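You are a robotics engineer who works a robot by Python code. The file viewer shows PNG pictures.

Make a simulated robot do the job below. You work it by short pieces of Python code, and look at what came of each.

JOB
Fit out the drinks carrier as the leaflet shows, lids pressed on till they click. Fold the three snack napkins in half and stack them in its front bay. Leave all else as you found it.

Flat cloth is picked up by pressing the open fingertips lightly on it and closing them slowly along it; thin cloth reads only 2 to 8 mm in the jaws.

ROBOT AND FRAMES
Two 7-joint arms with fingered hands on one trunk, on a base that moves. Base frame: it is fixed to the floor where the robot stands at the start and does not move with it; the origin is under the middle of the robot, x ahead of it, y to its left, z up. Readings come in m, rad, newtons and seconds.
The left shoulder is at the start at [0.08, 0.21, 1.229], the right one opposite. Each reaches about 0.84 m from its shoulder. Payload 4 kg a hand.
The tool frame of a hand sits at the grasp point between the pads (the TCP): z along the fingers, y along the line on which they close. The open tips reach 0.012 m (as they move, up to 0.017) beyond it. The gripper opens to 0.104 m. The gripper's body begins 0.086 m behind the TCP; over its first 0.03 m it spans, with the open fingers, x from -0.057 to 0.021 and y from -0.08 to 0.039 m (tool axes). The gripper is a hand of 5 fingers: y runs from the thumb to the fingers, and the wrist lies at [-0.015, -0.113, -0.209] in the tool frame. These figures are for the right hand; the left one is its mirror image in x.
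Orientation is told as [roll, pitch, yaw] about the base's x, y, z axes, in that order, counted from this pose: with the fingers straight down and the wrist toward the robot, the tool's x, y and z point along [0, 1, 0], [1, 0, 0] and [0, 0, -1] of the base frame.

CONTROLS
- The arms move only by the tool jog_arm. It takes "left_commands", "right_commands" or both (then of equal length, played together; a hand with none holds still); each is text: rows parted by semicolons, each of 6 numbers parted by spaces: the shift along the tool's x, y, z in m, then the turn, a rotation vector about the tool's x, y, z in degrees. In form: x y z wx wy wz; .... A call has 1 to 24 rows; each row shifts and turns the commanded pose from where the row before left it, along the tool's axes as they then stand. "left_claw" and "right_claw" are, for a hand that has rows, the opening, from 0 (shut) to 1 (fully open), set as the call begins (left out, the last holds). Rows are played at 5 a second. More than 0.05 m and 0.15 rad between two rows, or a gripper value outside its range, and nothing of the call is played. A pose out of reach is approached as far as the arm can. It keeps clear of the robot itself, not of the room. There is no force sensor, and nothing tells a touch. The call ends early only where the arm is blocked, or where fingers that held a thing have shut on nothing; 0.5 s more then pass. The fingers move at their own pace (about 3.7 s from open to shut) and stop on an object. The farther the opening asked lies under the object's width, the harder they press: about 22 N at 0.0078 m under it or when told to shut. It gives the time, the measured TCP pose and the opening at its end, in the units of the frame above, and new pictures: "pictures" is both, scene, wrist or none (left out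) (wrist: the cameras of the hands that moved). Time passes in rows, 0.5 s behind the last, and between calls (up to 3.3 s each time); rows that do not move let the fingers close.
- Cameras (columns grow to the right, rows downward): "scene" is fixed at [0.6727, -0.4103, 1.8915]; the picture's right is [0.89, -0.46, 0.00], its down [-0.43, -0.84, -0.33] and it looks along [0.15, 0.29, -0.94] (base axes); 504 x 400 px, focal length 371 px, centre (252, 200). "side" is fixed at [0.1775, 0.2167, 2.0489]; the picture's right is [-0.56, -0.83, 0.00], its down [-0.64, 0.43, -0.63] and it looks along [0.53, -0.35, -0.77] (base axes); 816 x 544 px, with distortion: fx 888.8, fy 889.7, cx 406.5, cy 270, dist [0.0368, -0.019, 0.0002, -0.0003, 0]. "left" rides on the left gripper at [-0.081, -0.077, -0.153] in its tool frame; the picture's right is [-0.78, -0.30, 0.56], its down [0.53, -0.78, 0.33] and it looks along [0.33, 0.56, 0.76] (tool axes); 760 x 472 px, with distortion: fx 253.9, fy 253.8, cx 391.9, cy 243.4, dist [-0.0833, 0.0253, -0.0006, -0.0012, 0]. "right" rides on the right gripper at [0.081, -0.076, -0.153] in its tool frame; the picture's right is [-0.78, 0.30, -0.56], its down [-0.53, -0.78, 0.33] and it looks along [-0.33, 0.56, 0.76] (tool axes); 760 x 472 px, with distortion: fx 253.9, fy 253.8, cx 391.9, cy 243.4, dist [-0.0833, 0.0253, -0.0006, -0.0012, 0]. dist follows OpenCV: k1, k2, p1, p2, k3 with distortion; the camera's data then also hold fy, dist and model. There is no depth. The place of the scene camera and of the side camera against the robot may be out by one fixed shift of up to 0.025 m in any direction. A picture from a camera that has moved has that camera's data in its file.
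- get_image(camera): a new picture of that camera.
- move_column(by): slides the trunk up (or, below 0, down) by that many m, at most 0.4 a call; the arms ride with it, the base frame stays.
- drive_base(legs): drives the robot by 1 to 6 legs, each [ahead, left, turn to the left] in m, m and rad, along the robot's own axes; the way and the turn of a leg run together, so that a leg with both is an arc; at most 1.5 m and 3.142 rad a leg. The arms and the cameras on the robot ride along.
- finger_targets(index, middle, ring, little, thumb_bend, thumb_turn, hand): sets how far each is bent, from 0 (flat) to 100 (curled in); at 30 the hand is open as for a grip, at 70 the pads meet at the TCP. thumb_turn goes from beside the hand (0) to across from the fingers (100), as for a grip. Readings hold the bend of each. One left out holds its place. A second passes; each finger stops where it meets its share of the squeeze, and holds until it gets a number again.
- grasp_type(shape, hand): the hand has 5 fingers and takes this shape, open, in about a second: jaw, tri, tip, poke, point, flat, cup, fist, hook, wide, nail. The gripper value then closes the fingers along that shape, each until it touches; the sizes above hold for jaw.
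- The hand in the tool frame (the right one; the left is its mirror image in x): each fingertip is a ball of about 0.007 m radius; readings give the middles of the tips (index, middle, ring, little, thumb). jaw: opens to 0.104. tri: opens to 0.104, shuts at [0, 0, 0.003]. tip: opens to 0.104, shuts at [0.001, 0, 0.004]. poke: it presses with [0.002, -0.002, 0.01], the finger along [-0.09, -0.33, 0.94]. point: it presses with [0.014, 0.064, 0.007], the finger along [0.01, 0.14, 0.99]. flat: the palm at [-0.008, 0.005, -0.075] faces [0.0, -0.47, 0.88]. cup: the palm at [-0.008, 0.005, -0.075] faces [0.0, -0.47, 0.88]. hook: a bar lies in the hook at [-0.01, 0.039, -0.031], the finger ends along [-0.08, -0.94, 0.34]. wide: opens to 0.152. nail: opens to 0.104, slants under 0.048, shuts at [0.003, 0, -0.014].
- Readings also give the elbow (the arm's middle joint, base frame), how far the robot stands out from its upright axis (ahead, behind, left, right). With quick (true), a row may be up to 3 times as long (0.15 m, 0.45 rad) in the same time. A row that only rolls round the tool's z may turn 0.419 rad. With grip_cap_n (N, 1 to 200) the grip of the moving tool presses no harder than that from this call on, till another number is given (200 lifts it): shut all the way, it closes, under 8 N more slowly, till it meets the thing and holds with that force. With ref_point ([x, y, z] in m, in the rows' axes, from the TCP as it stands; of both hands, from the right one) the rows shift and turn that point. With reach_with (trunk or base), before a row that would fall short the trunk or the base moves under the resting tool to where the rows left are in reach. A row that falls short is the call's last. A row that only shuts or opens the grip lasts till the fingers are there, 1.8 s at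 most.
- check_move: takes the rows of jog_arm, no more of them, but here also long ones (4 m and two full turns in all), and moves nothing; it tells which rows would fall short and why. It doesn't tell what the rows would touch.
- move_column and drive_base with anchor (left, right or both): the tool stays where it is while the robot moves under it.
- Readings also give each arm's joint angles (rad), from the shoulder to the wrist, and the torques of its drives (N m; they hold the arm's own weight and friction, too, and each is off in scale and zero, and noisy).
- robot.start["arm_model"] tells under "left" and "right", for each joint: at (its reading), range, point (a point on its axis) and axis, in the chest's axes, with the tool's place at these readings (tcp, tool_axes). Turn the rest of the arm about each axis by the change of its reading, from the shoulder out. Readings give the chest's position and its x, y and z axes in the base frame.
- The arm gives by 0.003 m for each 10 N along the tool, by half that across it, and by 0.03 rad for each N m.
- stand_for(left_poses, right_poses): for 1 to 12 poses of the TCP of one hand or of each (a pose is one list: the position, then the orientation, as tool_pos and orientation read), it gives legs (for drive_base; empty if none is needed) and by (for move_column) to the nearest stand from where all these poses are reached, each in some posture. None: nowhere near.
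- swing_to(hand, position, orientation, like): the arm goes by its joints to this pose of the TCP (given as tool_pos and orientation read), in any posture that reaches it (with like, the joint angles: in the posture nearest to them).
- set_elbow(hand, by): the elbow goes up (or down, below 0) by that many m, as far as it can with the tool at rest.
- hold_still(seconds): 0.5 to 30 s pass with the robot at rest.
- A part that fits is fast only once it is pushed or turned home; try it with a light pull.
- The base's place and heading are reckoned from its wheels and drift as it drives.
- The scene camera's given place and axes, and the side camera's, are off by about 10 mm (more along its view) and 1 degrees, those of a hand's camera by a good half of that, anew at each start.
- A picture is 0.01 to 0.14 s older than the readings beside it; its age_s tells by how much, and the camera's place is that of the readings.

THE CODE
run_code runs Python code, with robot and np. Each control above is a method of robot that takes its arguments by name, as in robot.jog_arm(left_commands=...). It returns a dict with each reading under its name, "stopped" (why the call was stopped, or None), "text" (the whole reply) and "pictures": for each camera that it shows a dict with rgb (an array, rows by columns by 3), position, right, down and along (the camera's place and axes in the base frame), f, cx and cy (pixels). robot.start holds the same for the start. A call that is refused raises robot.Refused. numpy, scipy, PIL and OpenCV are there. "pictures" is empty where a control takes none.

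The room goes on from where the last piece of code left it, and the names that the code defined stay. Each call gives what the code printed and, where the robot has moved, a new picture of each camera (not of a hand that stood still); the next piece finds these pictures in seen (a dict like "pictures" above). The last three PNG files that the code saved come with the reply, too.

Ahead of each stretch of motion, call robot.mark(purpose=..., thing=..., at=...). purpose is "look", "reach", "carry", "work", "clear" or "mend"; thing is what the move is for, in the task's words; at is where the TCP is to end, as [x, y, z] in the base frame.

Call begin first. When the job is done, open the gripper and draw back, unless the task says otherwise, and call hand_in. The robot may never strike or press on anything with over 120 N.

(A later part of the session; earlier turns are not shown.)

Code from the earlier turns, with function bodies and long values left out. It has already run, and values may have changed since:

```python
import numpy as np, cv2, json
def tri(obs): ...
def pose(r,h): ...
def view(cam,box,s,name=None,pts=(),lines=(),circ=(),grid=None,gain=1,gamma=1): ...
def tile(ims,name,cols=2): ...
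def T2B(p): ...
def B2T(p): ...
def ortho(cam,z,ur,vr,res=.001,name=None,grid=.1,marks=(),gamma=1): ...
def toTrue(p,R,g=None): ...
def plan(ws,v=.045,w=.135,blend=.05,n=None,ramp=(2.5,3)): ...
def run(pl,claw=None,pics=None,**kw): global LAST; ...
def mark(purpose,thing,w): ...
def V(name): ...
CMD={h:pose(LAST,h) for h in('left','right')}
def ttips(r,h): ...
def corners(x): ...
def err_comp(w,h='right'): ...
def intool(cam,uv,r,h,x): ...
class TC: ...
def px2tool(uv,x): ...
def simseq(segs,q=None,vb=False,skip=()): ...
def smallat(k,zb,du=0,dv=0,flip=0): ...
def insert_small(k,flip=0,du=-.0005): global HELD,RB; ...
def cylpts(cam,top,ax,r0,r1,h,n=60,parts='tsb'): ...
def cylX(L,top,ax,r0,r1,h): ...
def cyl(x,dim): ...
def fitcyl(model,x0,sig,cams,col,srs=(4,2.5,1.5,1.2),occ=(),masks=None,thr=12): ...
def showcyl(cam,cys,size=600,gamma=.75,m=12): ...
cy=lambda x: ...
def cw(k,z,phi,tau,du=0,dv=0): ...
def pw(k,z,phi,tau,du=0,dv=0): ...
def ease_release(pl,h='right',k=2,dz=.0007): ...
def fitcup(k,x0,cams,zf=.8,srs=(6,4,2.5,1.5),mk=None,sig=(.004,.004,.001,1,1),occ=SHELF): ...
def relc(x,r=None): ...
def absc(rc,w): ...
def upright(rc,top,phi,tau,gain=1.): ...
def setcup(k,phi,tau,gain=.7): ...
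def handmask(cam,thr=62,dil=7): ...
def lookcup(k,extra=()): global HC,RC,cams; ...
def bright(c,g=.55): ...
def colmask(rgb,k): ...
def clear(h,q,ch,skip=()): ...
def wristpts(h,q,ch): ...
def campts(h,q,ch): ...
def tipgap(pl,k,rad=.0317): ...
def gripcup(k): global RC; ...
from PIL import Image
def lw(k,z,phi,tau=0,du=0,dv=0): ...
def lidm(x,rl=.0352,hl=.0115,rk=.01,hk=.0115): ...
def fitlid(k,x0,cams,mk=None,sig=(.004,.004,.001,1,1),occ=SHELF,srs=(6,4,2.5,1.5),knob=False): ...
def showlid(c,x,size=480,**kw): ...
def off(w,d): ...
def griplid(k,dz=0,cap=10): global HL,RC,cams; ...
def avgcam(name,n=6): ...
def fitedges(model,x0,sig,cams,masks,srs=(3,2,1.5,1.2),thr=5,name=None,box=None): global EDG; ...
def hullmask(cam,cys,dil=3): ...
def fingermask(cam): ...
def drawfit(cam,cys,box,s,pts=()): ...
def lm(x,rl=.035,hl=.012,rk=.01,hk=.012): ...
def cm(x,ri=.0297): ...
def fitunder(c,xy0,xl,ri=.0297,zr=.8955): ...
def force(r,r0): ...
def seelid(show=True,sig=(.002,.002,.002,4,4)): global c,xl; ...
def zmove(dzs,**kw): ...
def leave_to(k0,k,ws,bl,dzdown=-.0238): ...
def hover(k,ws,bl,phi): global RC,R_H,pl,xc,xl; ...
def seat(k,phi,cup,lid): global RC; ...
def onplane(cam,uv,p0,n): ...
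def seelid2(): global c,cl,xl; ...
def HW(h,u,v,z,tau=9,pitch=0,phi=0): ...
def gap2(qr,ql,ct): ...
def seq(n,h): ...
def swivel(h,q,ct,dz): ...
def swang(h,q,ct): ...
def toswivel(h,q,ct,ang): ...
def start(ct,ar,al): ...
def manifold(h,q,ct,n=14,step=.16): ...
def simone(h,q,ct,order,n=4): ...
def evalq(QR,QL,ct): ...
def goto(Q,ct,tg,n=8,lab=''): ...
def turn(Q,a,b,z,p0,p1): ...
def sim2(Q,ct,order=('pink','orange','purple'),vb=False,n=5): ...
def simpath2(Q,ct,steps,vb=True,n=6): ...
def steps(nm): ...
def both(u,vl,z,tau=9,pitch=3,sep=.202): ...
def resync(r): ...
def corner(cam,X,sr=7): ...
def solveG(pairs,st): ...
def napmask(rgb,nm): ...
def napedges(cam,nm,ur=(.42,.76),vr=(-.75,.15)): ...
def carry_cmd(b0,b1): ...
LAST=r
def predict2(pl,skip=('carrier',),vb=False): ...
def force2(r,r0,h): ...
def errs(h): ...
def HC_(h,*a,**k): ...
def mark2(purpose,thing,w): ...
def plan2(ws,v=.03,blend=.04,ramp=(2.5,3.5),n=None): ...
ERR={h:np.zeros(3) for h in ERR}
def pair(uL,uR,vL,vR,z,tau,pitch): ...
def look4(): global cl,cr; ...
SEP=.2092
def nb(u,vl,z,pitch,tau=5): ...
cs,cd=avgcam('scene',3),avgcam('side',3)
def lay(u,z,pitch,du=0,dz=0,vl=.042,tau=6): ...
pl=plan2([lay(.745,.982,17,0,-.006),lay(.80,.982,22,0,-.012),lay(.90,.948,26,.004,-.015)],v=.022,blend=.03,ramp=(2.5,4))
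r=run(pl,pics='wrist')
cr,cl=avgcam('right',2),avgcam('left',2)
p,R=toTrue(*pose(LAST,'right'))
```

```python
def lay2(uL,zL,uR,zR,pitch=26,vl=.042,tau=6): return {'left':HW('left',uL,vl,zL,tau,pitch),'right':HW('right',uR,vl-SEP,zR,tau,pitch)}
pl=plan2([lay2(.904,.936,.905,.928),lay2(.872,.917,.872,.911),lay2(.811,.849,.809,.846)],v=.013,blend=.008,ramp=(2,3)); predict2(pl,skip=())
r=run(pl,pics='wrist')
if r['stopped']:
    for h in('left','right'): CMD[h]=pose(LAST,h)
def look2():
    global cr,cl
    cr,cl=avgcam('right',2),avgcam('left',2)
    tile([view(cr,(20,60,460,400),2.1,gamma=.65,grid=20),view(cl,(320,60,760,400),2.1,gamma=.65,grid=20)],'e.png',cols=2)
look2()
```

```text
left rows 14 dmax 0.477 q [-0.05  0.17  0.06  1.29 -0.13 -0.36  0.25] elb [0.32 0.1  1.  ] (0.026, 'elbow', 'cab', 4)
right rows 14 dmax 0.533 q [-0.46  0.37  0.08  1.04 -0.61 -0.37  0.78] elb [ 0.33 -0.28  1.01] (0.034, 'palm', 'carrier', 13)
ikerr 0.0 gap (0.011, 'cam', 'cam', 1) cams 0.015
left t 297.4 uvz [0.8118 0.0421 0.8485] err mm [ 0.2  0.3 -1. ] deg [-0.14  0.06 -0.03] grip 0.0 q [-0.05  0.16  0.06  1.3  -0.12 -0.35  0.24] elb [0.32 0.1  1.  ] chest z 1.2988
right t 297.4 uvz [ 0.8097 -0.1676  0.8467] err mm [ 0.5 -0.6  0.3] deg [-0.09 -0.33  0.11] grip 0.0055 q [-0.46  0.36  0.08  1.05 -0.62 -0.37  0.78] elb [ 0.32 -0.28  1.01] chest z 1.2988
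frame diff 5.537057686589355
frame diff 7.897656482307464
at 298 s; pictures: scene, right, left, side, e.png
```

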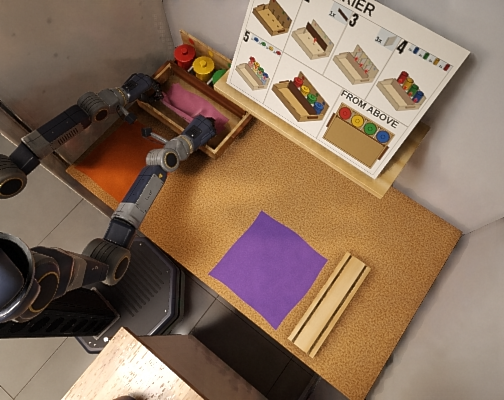

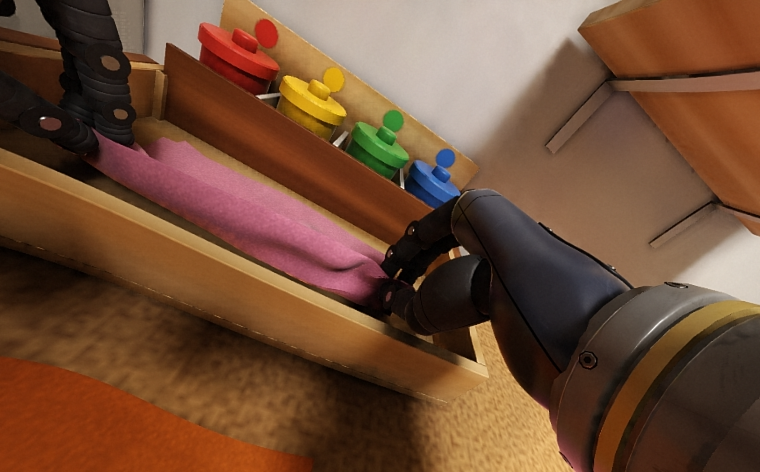

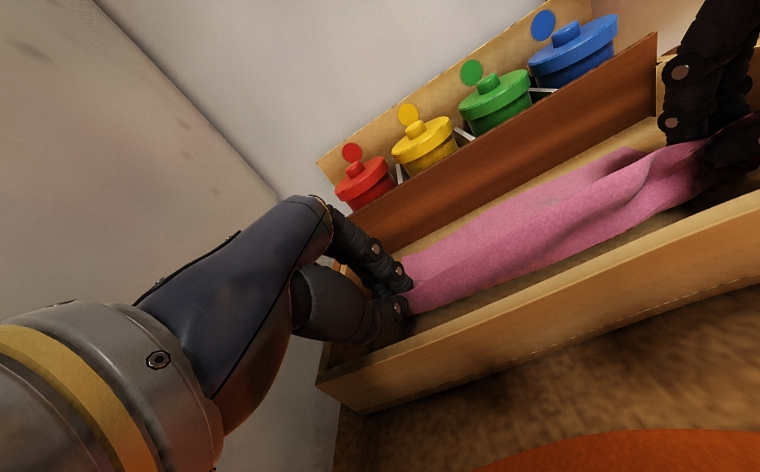

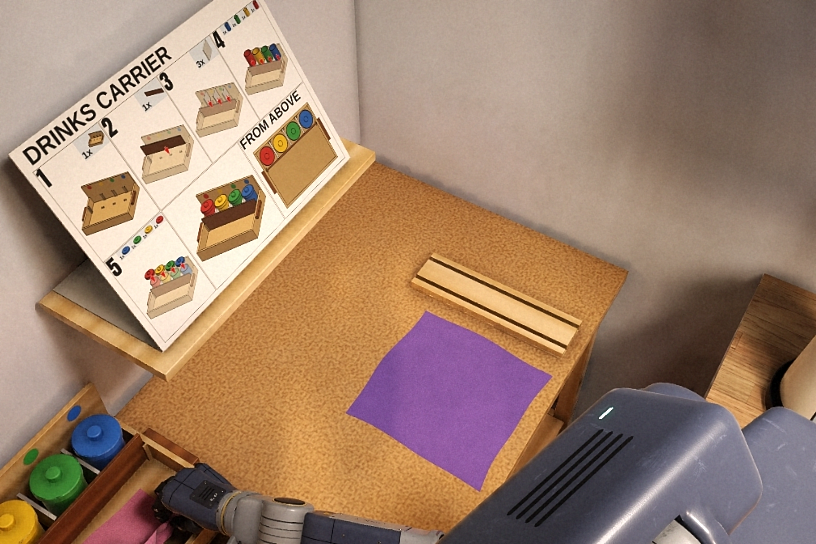

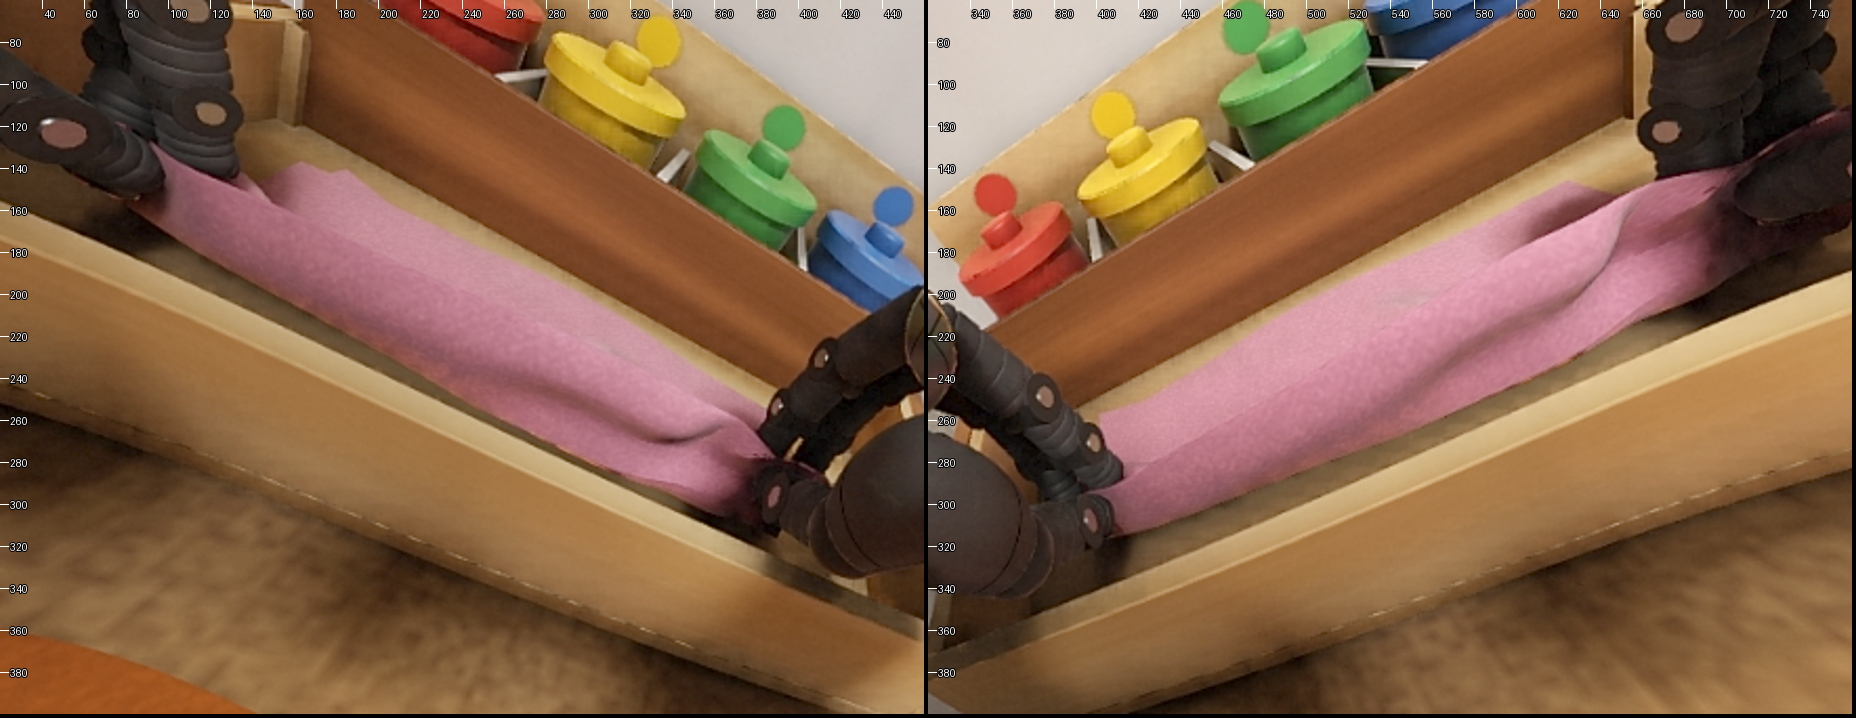

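```python
for cam,uv in ((cr,(163,137)),(cr,(185.5,140.5)),(cl,(624,146))): print(np.round(B2T(cam.onz(np.array(uv,float),.811).reshape(-1)),4))
cs=avgcam('scene',2)
napedges(V('r20'),'orange') if False else None
napedges(V('l1'),'orange'); napedges(V('scene1'),'orange')
def release_rows(d=(.0,.002,.008,.02,.036,.05)):
    return {h:[(CMD[h][0]-CMD[h][1][:,2]*x,CMD[h][1]) for x in d] for h in('left','right')}
rows=release_rows(); predict2(rows,skip=())
mark('clear','pink napkin',toTrue(*rows['right'][-1]))
r=run(rows,claw={'left':.22,'right':.22},pics='wrist')
if r['stopped']:
    for h in('left','right'): CMD[h]=pose(LAST,h)
look2()
```

```text
[0.892  0.0581 0.811 ]
[0.9052 0.0475 0.811 ]
[ 0.8956 -0.1823  0.811 ]
frame diff 0.8229398148148148
orange v edges at mid 0.1015 -0.1215
[[ 0.088   0.063   0.038   0.013  -0.013  -0.038  -0.062  -0.088  -0.114 ]
 [ 0.464   0.468   0.468   0.468   0.466   0.466   0.466   0.466   0.462 ]
 [ 0.706   0.712   0.712   0.714   0.716   0.716   0.712   0.708   0.706 ]
 [ 0.585   0.59    0.5905  0.591   0.591   0.5905  0.5895  0.587   0.584 ]]
orange v edges at mid 0.1035 -0.1465
[[ 0.094   0.065   0.036   0.007  -0.022  -0.051  -0.08   -0.109  -0.138 ]
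 [ 0.464   0.468   0.468   0.468   0.466   0.466   0.466   0.464   0.46  ]
 [ 0.712   0.712   0.712   0.716   0.716   0.714   0.71    0.706   0.706 ]
 [ 0.5875  0.5905  0.5905  0.5915  0.5915  0.5905  0.588   0.5855  0.5835]]
left rows 6 dmax 0.456 q [-0.04  0.1   0.06  1.51 -0.08 -0.51  0.2 ] elb [0.3 0.1 1. ] (0.037, 'palm', 'carrier', 0)
right rows 6 dmax 0.501 q [-0.44  0.29  0.03  1.28 -0.45 -0.53  0.62] elb [ 0.31 -0.29  1.01] (0.034, 'palm', 'carrier', 0)
ikerr 0.0 gap (0.011, 'cam', 'cam', 0) cams 0.015
left t 301.0 uvz [0.7893 0.0472 0.8927] err mm [-0.4  0.7 -1.5] deg [-0.14  0.06 -0.03] grip 0.024 q [-0.04  0.09  0.06  1.52 -0.07 -0.51  0.19] elb [0.3  0.11 1.  ] chest z 1.2988
right t 301.0 uvz [ 0.7865 -0.1726  0.8912] err mm [-0.8 -0.9  0.1] deg [-0.09 -0.33  0.11] grip 0.0224 q [-0.44  0.28  0.03  1.3  -0.46 -0.52  0.62] elb [ 0.3  -0.29  1.  ] chest z 1.2988
frame diff 1.2152728218852216
frame diff 3.134187295569432
at 301 s; pictures: scene, right, left, side, e.png
```

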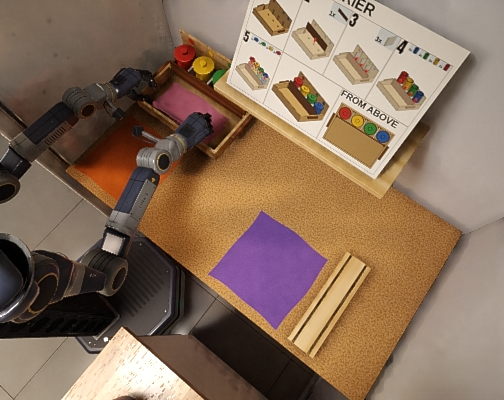

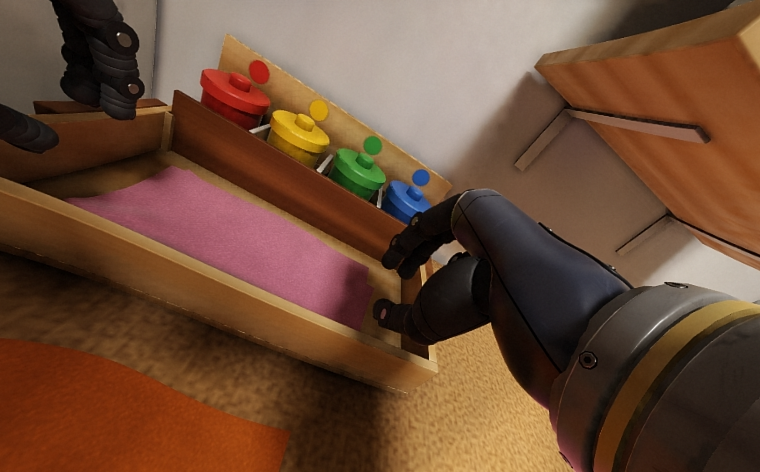

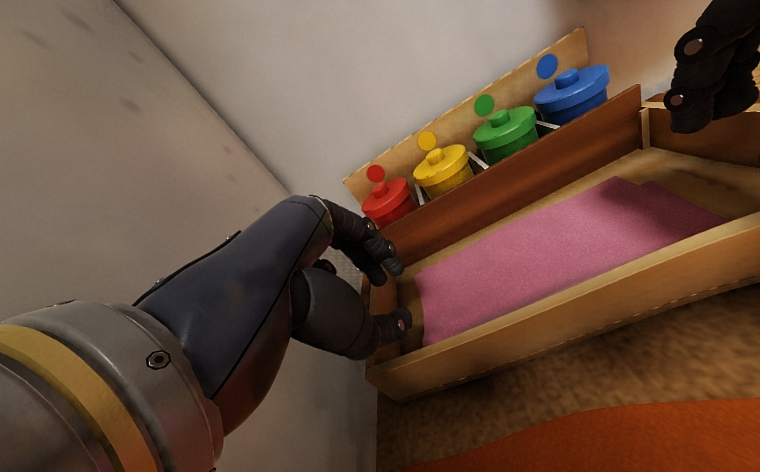

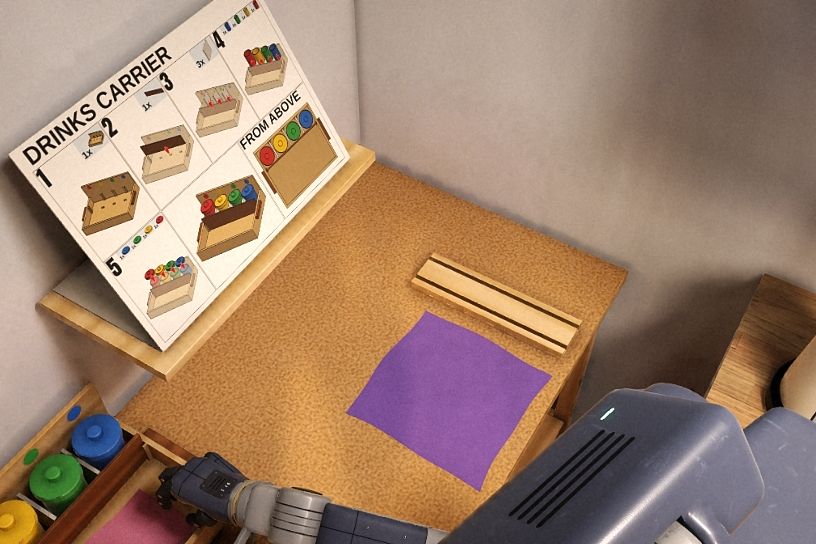

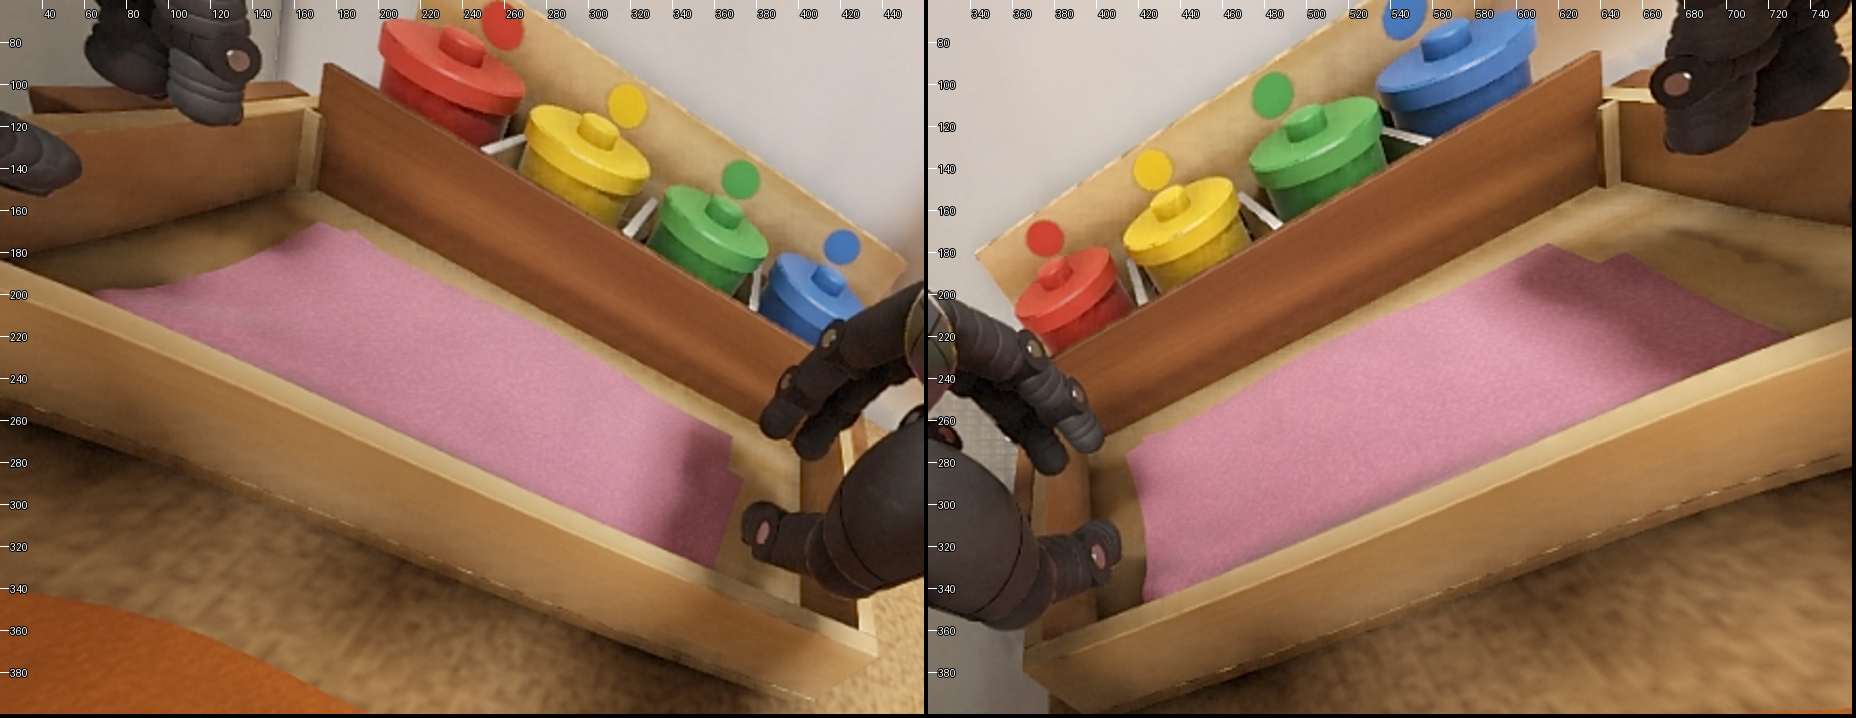

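```python
C=[]
for nm,obs in (('L1',[(cr,(171.5,165.5)),(cl,(413.5,276))]),('L2',[(cr,(189,170)),(cl,(422,267.5))]),('R1',[(cr,(368.5,268)),(cl,(615,175.5))]),('R2',[(cr,(373.5,288)),(cl,(652,180))])):
    X=tri(obs); C.append(B2T(X[0])); print(nm,np.round(B2T(X[0]),4),X[1:])
print(np.linalg.norm(C[0]-C[1]),np.linalg.norm(C[2]-C[3]))
cs,cd=avgcam('scene',3),avgcam('side',3)
tile([ortho(c_,.812,(.74,.95),(-.26,.12),res=.0006,grid=.05,gamma=.7) for c_ in (cr,cl,cs)],'c.png',cols=3)
```

```text
L1 [0.9048 0.0657 0.8049] (array([ 0.2, -0.2,  0.1,  0.3]),)
L2 [0.913  0.052  0.8047] (array([ 0.2, -0.3,  0.2,  0.4]),)
R1 [ 0.9025 -0.1859  0.8064] (array([ 0.1, -0.1,  0. ,  0.1]),)
R2 [ 0.8697 -0.1961  0.8076] (array([ 0.1, -0.2,  0. ,  0.1]),)
0.015934496235908934 0.034343787154004435
frame diff 0.8184011243386243
frame diff 2.448343185313341
at 301 s; pictures: c.png
```

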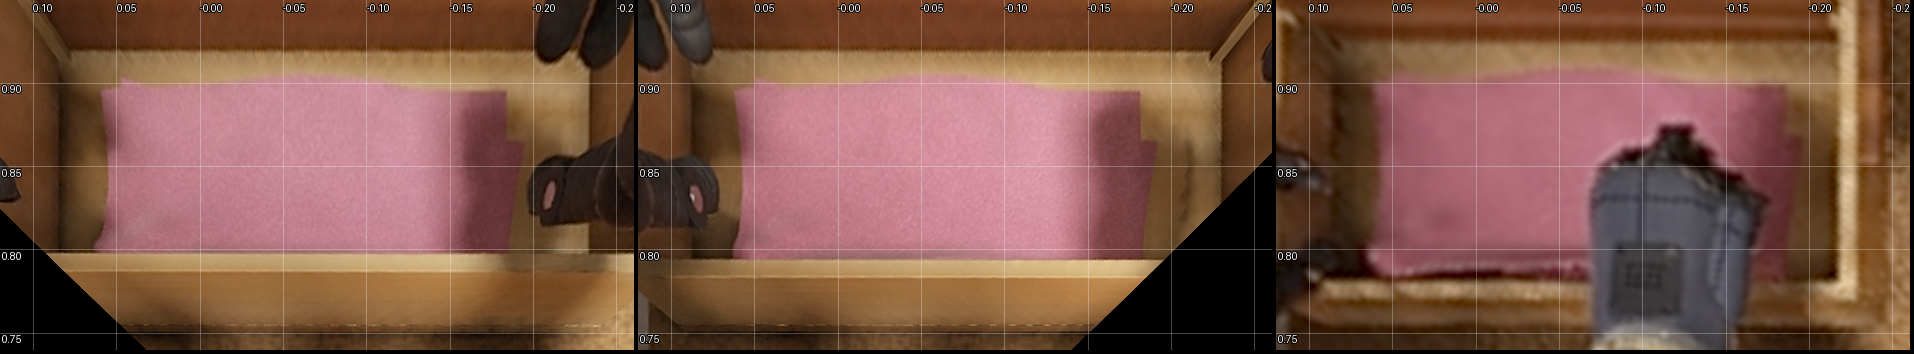

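```python
tile([view(cs,(135,70,245,165),8,gamma=.65,grid=10),view(cd,(70,460,250,544),5,gamma=.65,grid=20)],'e.png',cols=2)
print(Image.open('e.png').size)
```

```text
(1808, 764)
at 301 s; pictures: e.png
```

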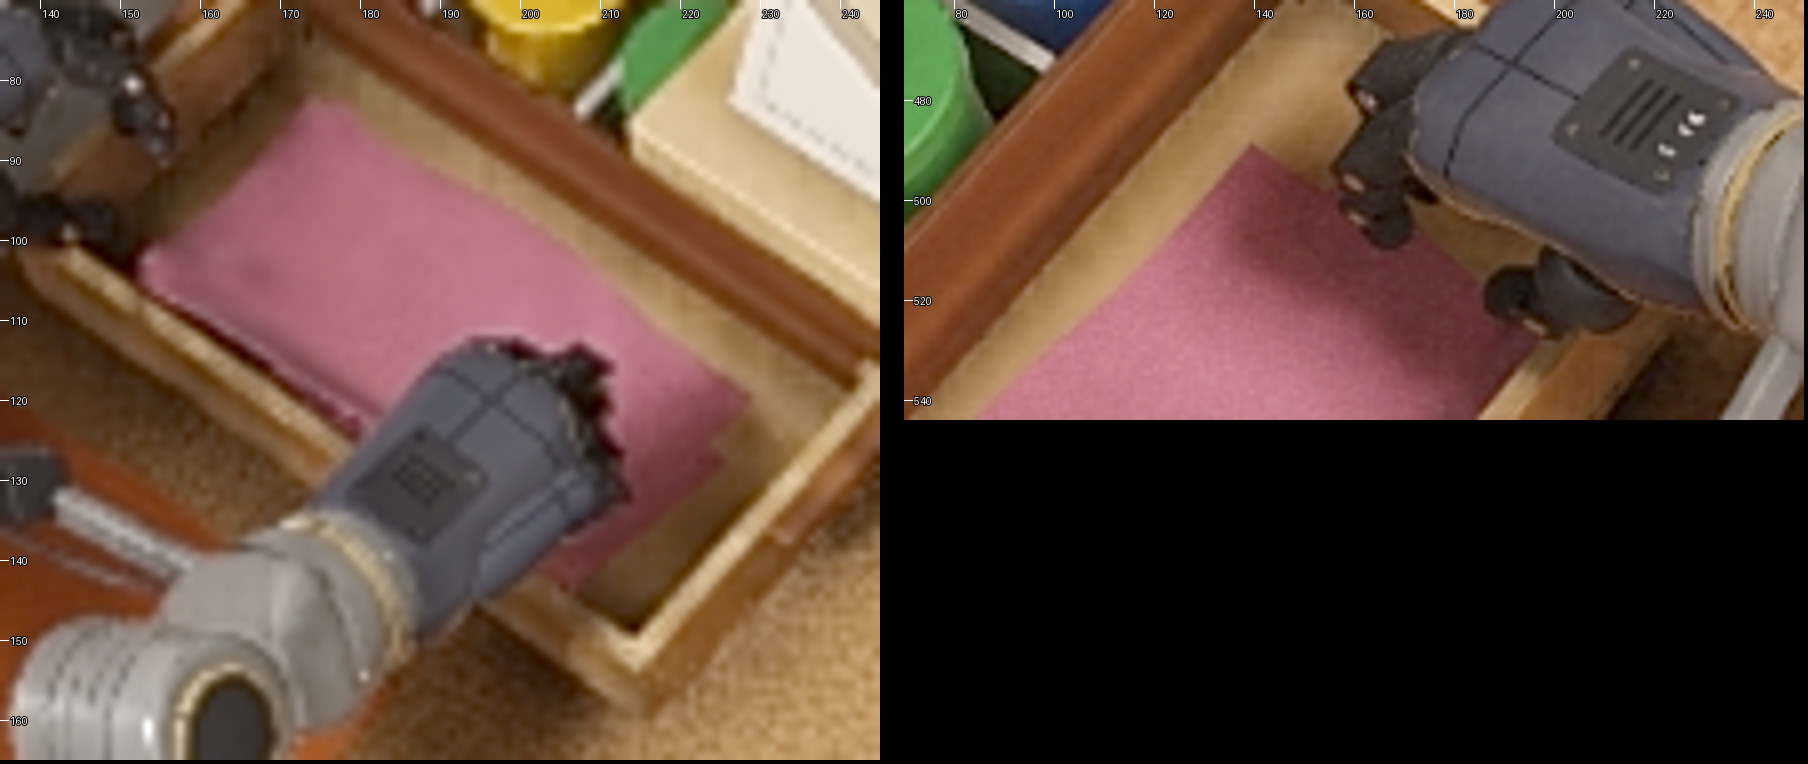

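```python
for h in ERR: ERR[h]=errs(h)
th=np.array(LAST['right_fingertips'][4])
def thumbat(u,v,z,pitch=7,tau=2):
    p,R=HW('right',u,v,z,tau,pitch); return p-R@th+ERR['right'],R
pl=plan({'right':[thumbat(.83,-.162,.875,14,3),thumbat(.842,-.160,.842)]},v=.025,blend=.02); predict2({'right':pl['right'],'left':[CMD['left']]*len(pl['right'])},skip=())
mark('mend','pink napkin',thumbat(.812,-.165,.819))
r=run(pl,pics='wrist'); R0_=r
cr,cl,cs,cd=[avgcam(n,2) for n in('right','left','scene','side')]
view(cr,(60,100,480,420),4,gamma=.6,grid=20).save('e.png')
```

```text
right rows 7 dmax 0.561 q [-0.37  0.79  0.01  0.6  -0.26 -0.65  0.42] elb [ 0.44 -0.26  1.07] (0.053, 'palm', 'carrier', 6)
left rows 7 dmax 0.409 q [-0.04  0.1   0.05  1.51 -0.08 -0.51  0.2 ] elb [0.3 0.1 1. ] (0.052, 'fore', 'cab', 0)
ikerr 0.0 gap (0.019, 'cam', 'cam', 0) cams 0.024
right t 302.9 uvz [ 0.8628 -0.1598  0.8473] err mm [ 0.6 -0.6  0.2] deg [-0.13 -0.28 -0.02] grip 0.0224 q [-0.38  0.77  0.01  0.63 -0.27 -0.66  0.42] elb [ 0.43 -0.26  1.07] chest z 1.2988
frame diff 1.177324003865596
frame diff 4.128064600059471
frame diff 0.8196329365079366
frame diff 2.440710153546713
at 303 s; pictures: scene, right, side, e.png
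```

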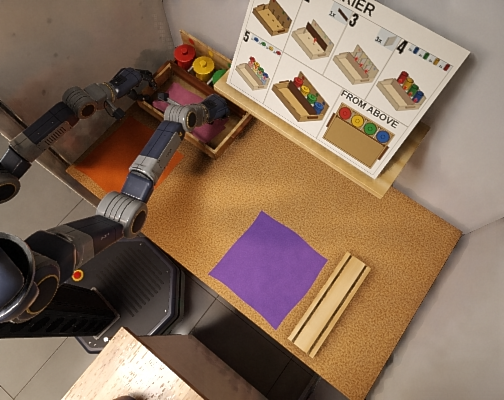

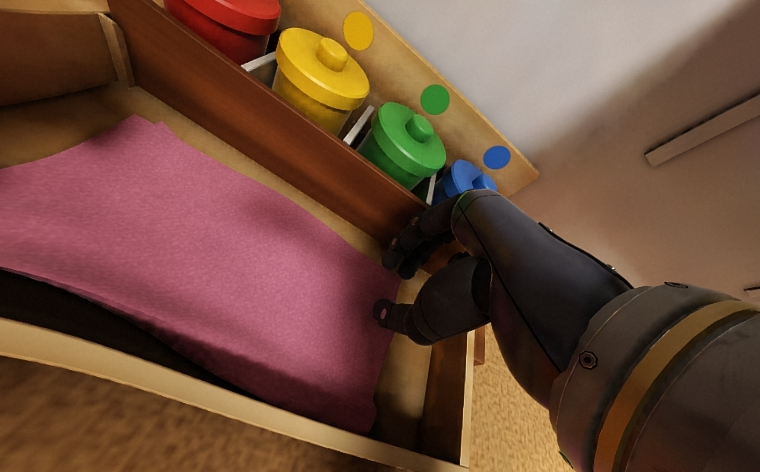

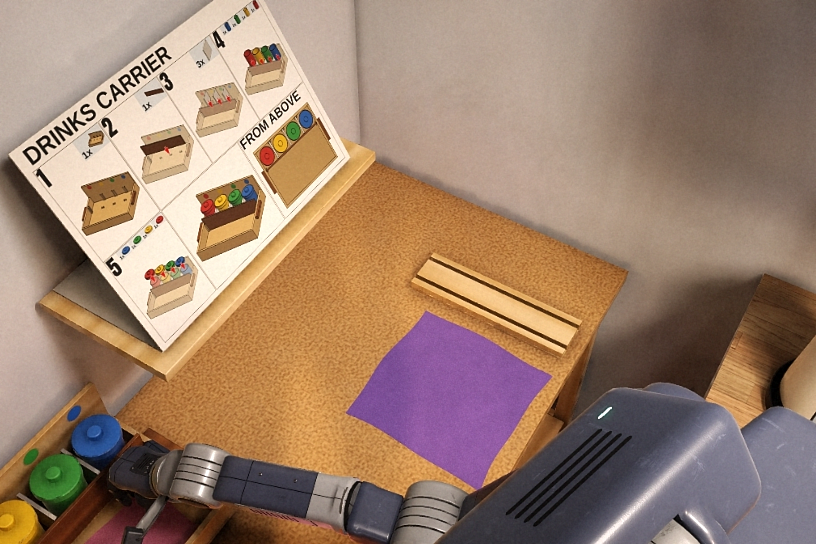

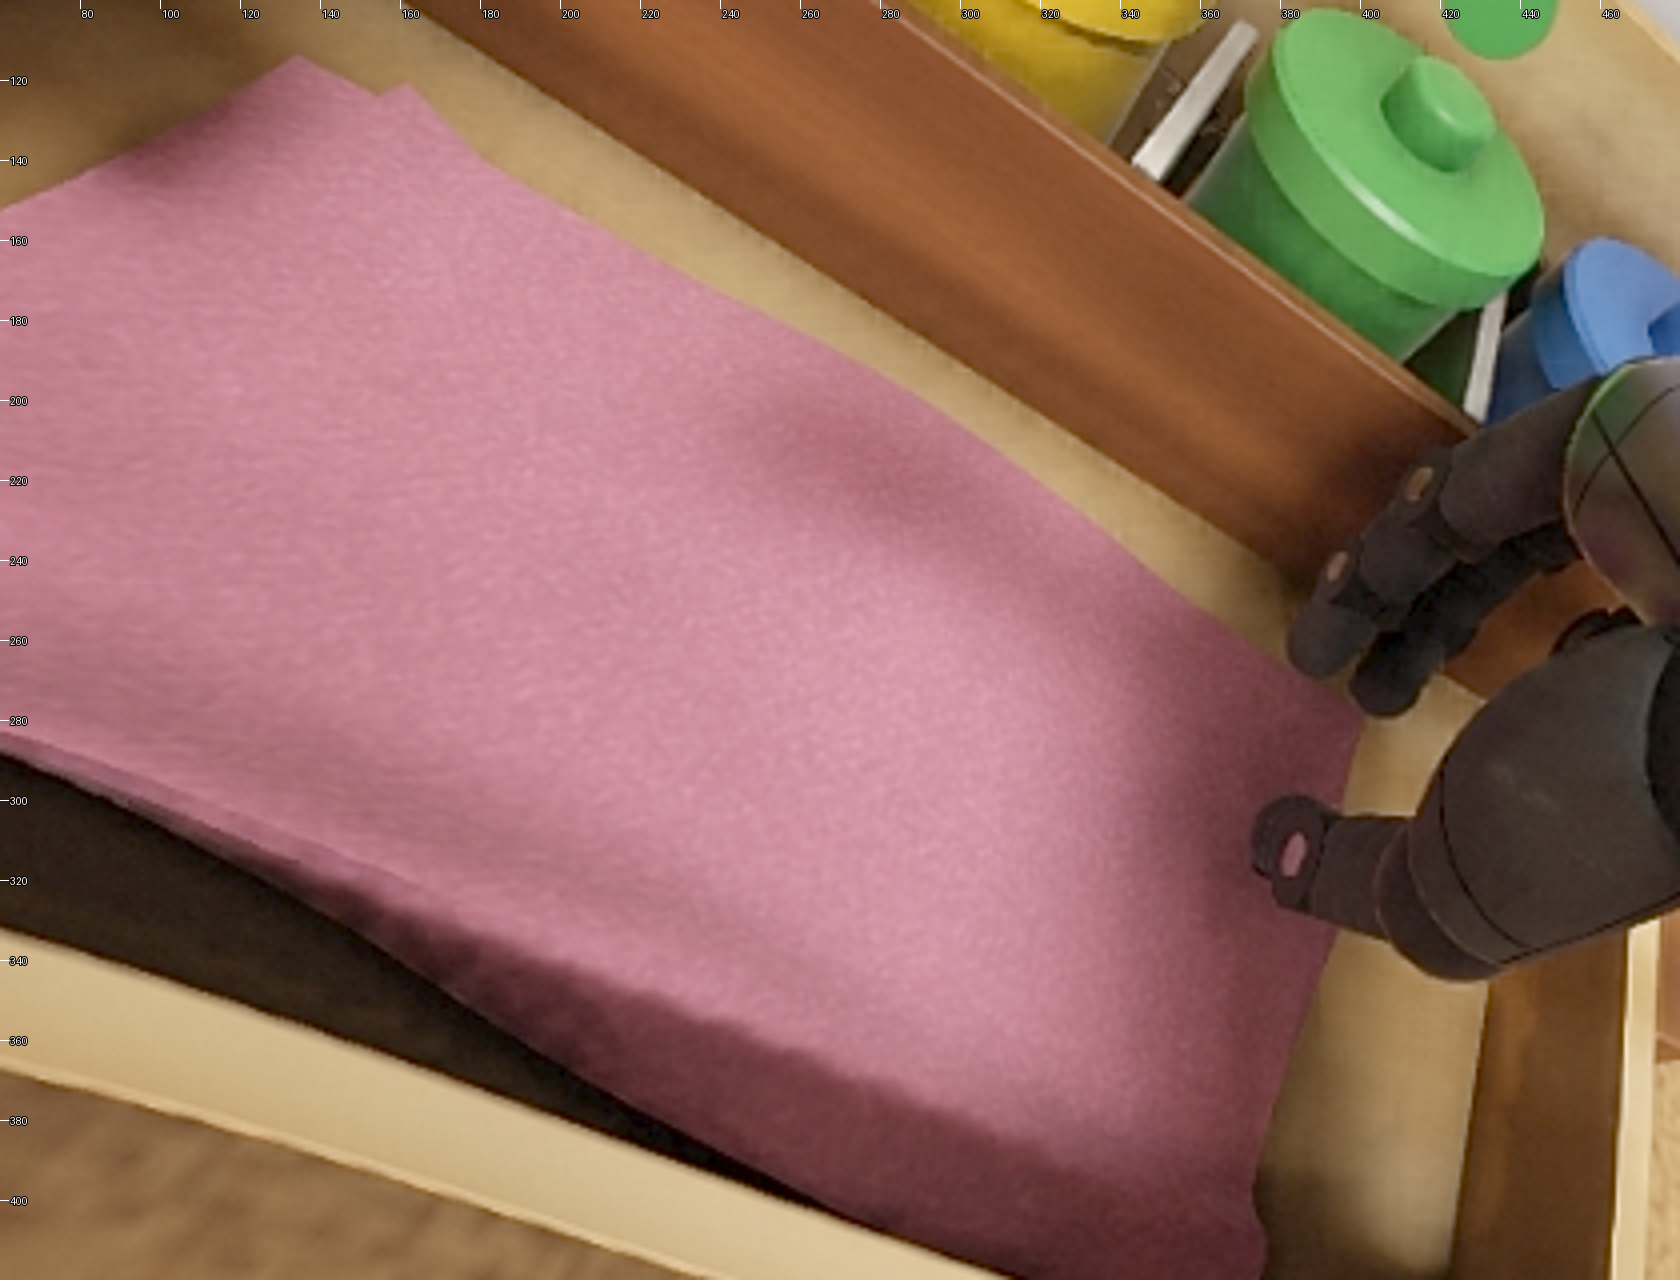

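```python
a=ortho(cr,.813,(.745,.93),(-.24,.1),res=.00035,grid=.05,gamma=.5)
b=view(cr,(250,330,420,460),5,gamma=.42,grid=20)
tile([a,b],'e.png',cols=2); print(Image.open('e.png').size, B2T(cr.pos))
```

```text
(1952, 654) [ 0.76111562 -0.08259781  0.99398405]
at 303 s; pictures: e.png
```

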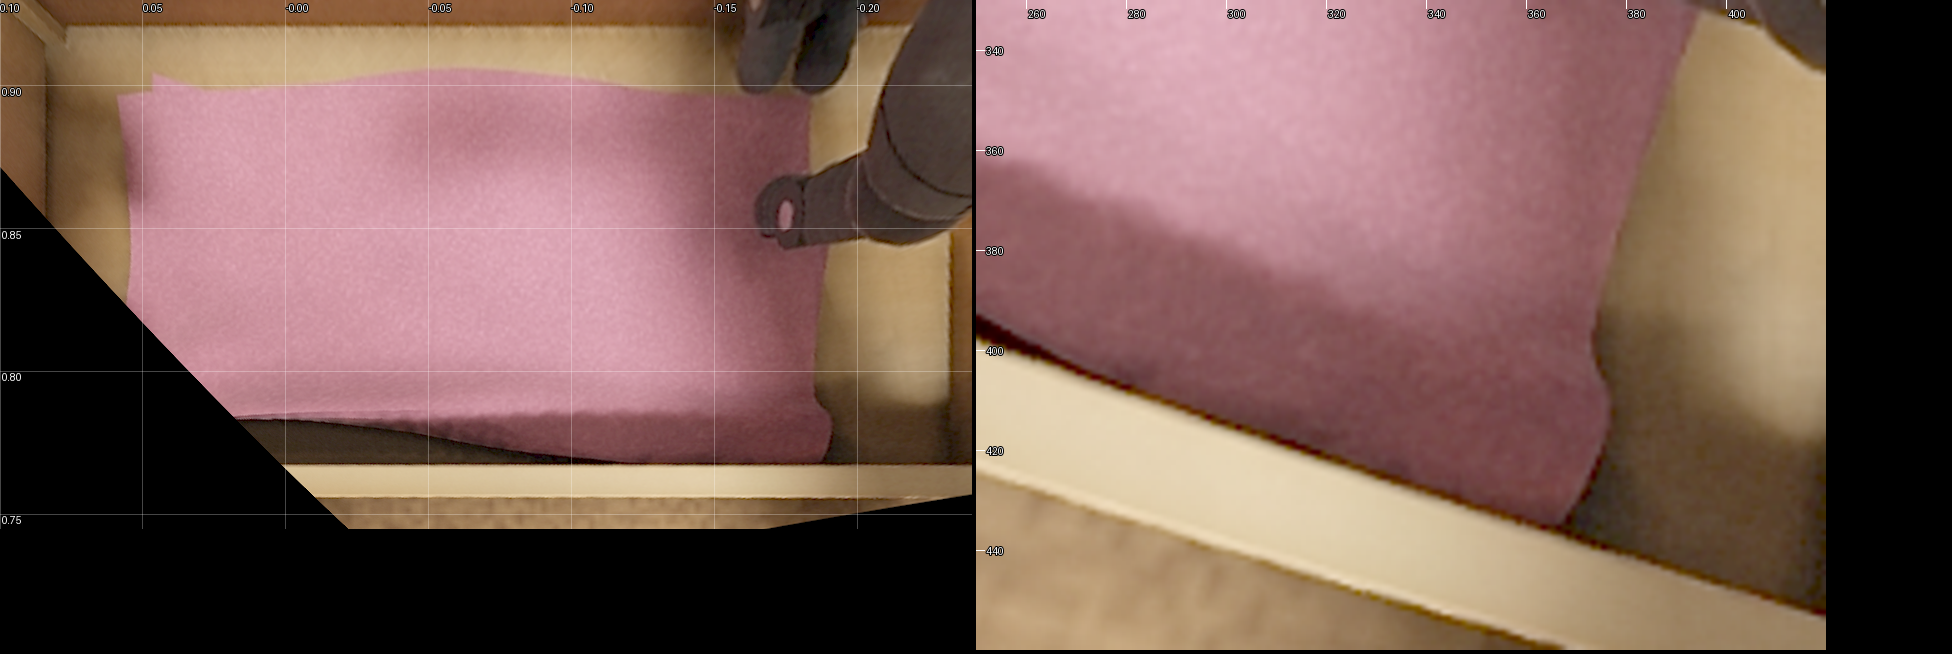

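```python
ERR['right']=errs('right')
pl=plan({'right':[thumbat(.843,-.160,.8165)]},v=.009,ramp=(1.5,2.5))
r=run(pl); print(np.round(B2T(ttips(r,'right'))[[0,1,4]],4).tolist(),force2(r,R0_,'right'))
pl=plan({'right':[thumbat(.817,-.165,.8165)]},v=.006,ramp=(1.5,2))
r=run(pl,pics='wrist'); print(np.round(B2T(ttips(r,'right'))[[0,1,4]],4).tolist(),force2(r,R0_,'right'))
cr,cl,cs,cd=[avgcam(n,2) for n in('right','left','scene','side')]
tile([ortho(c_,.812,(.745,.93),(-.24,.1),res=.00036,grid=.05,gamma=.55) for c_ in(cr,cl)],'e.png',cols=2)
```

```text
right t 304.1 uvz [ 0.8628 -0.1599  0.8235] err mm [ 0.9 -0.3  2. ] deg [-0.13 -0.39 -0.02] grip 0.0224 q [-0.38  0.79  0.    0.52 -0.3  -0.57  0.47] elb [ 0.43 -0.26  1.07] chest z 1.2989
[[0.8807, -0.1518, 0.8234], [0.8825, -0.1684, 0.822], [0.8446, -0.1596, 0.8176]] [ 4.2  1.  -4.2]
right t 305.6 uvz [ 0.8371 -0.1649  0.8229] err mm [ 1.2 -0.3  1.4] deg [-0.13 -0.39 -0.02] grip 0.0235 q [-0.38  0.67  0.    0.72 -0.28 -0.64  0.44] elb [ 0.41 -0.26  1.05] chest z 1.2988
[[0.855, -0.1568, 0.8228], [0.8568, -0.1734, 0.8214], [0.8189, -0.1646, 0.817]] [-2.  -0.4 -2.4]
frame diff 1.4043237065120429
frame diff 9.651869610466845
frame diff 0.8198164682539683
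frame diff 2.445645905420992
at 306 s; pictures: scene, right, side, e.png
```

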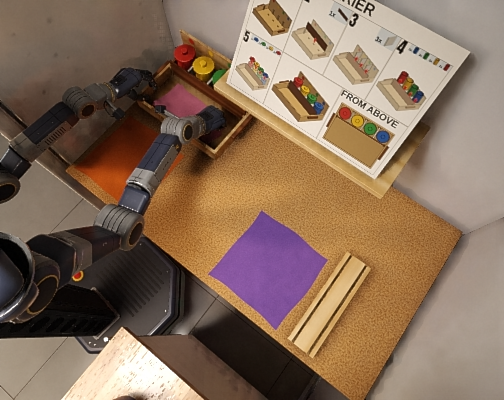

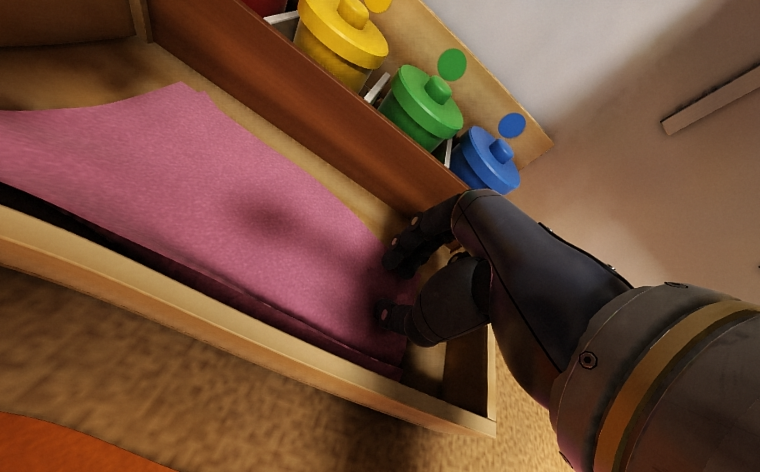

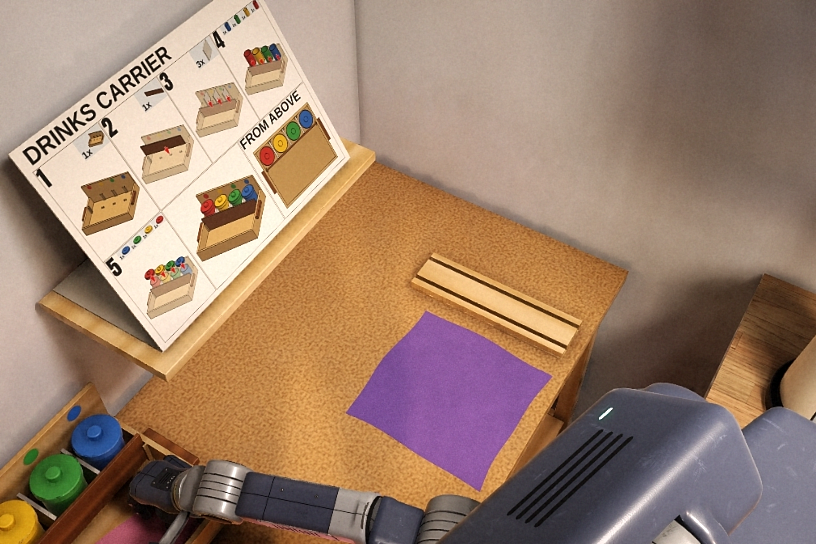

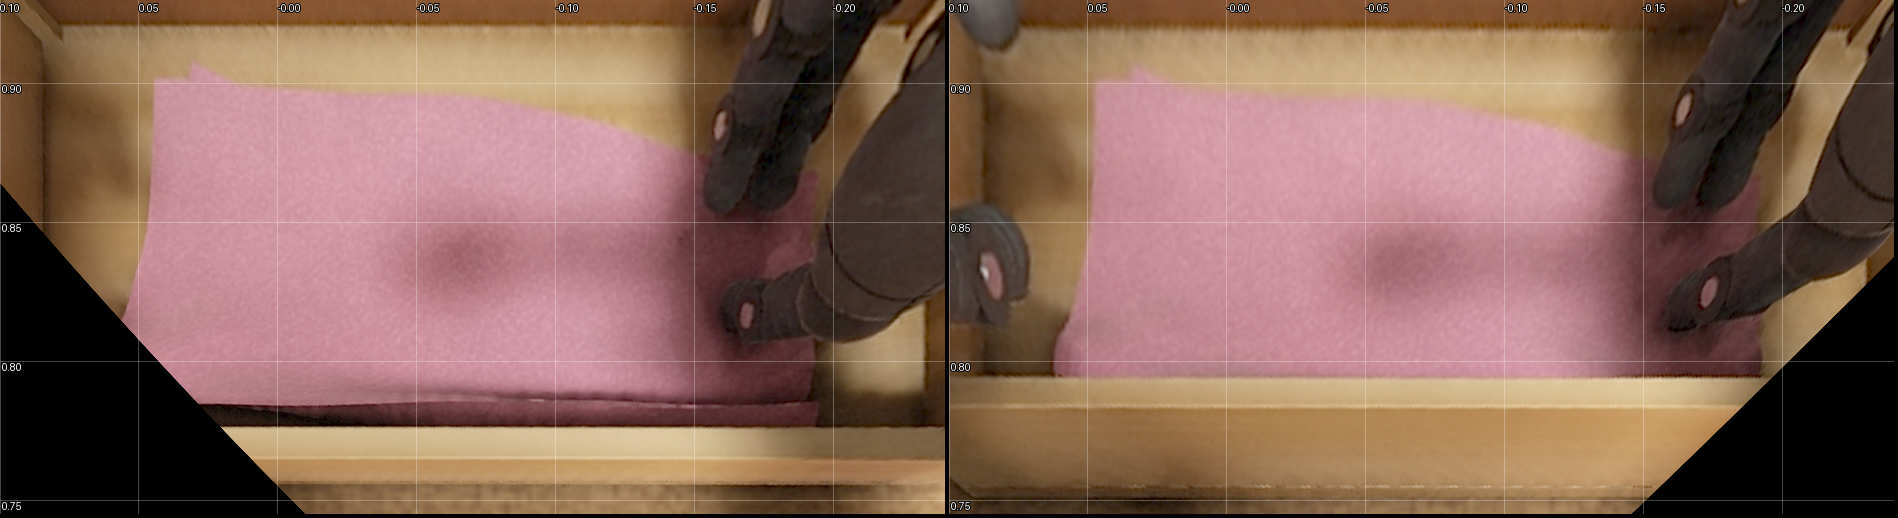

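```python
cr,cl=avgcam('right',6),avgcam('left',6)
P_=T2B(np.array([[.77,-.2,.81],[.89,-.2,.81],[.77,-.13,.81],[.89,-.13,.83]]))
tile([view(cr,(350,235,450,400),5.5,gamma=.42,grid=20),view(cl,(600,150,760,260),5.5,gamma=.42,grid=20)],'e.png',cols=2)
tile([view(avgcam('scene',6),(180,105,245,160),12,gamma=.5,grid=10),view(avgcam('side',6),(100,470,230,544),7,gamma=.5,grid=20)],'d.png',cols=2)
```

```text
frame diff 5.309161277133512
frame diff 4.448103441867381
frame diff 0.818791335978836
frame diff 2.4472078046905037
at 306 s; pictures: e.png, d.png
```

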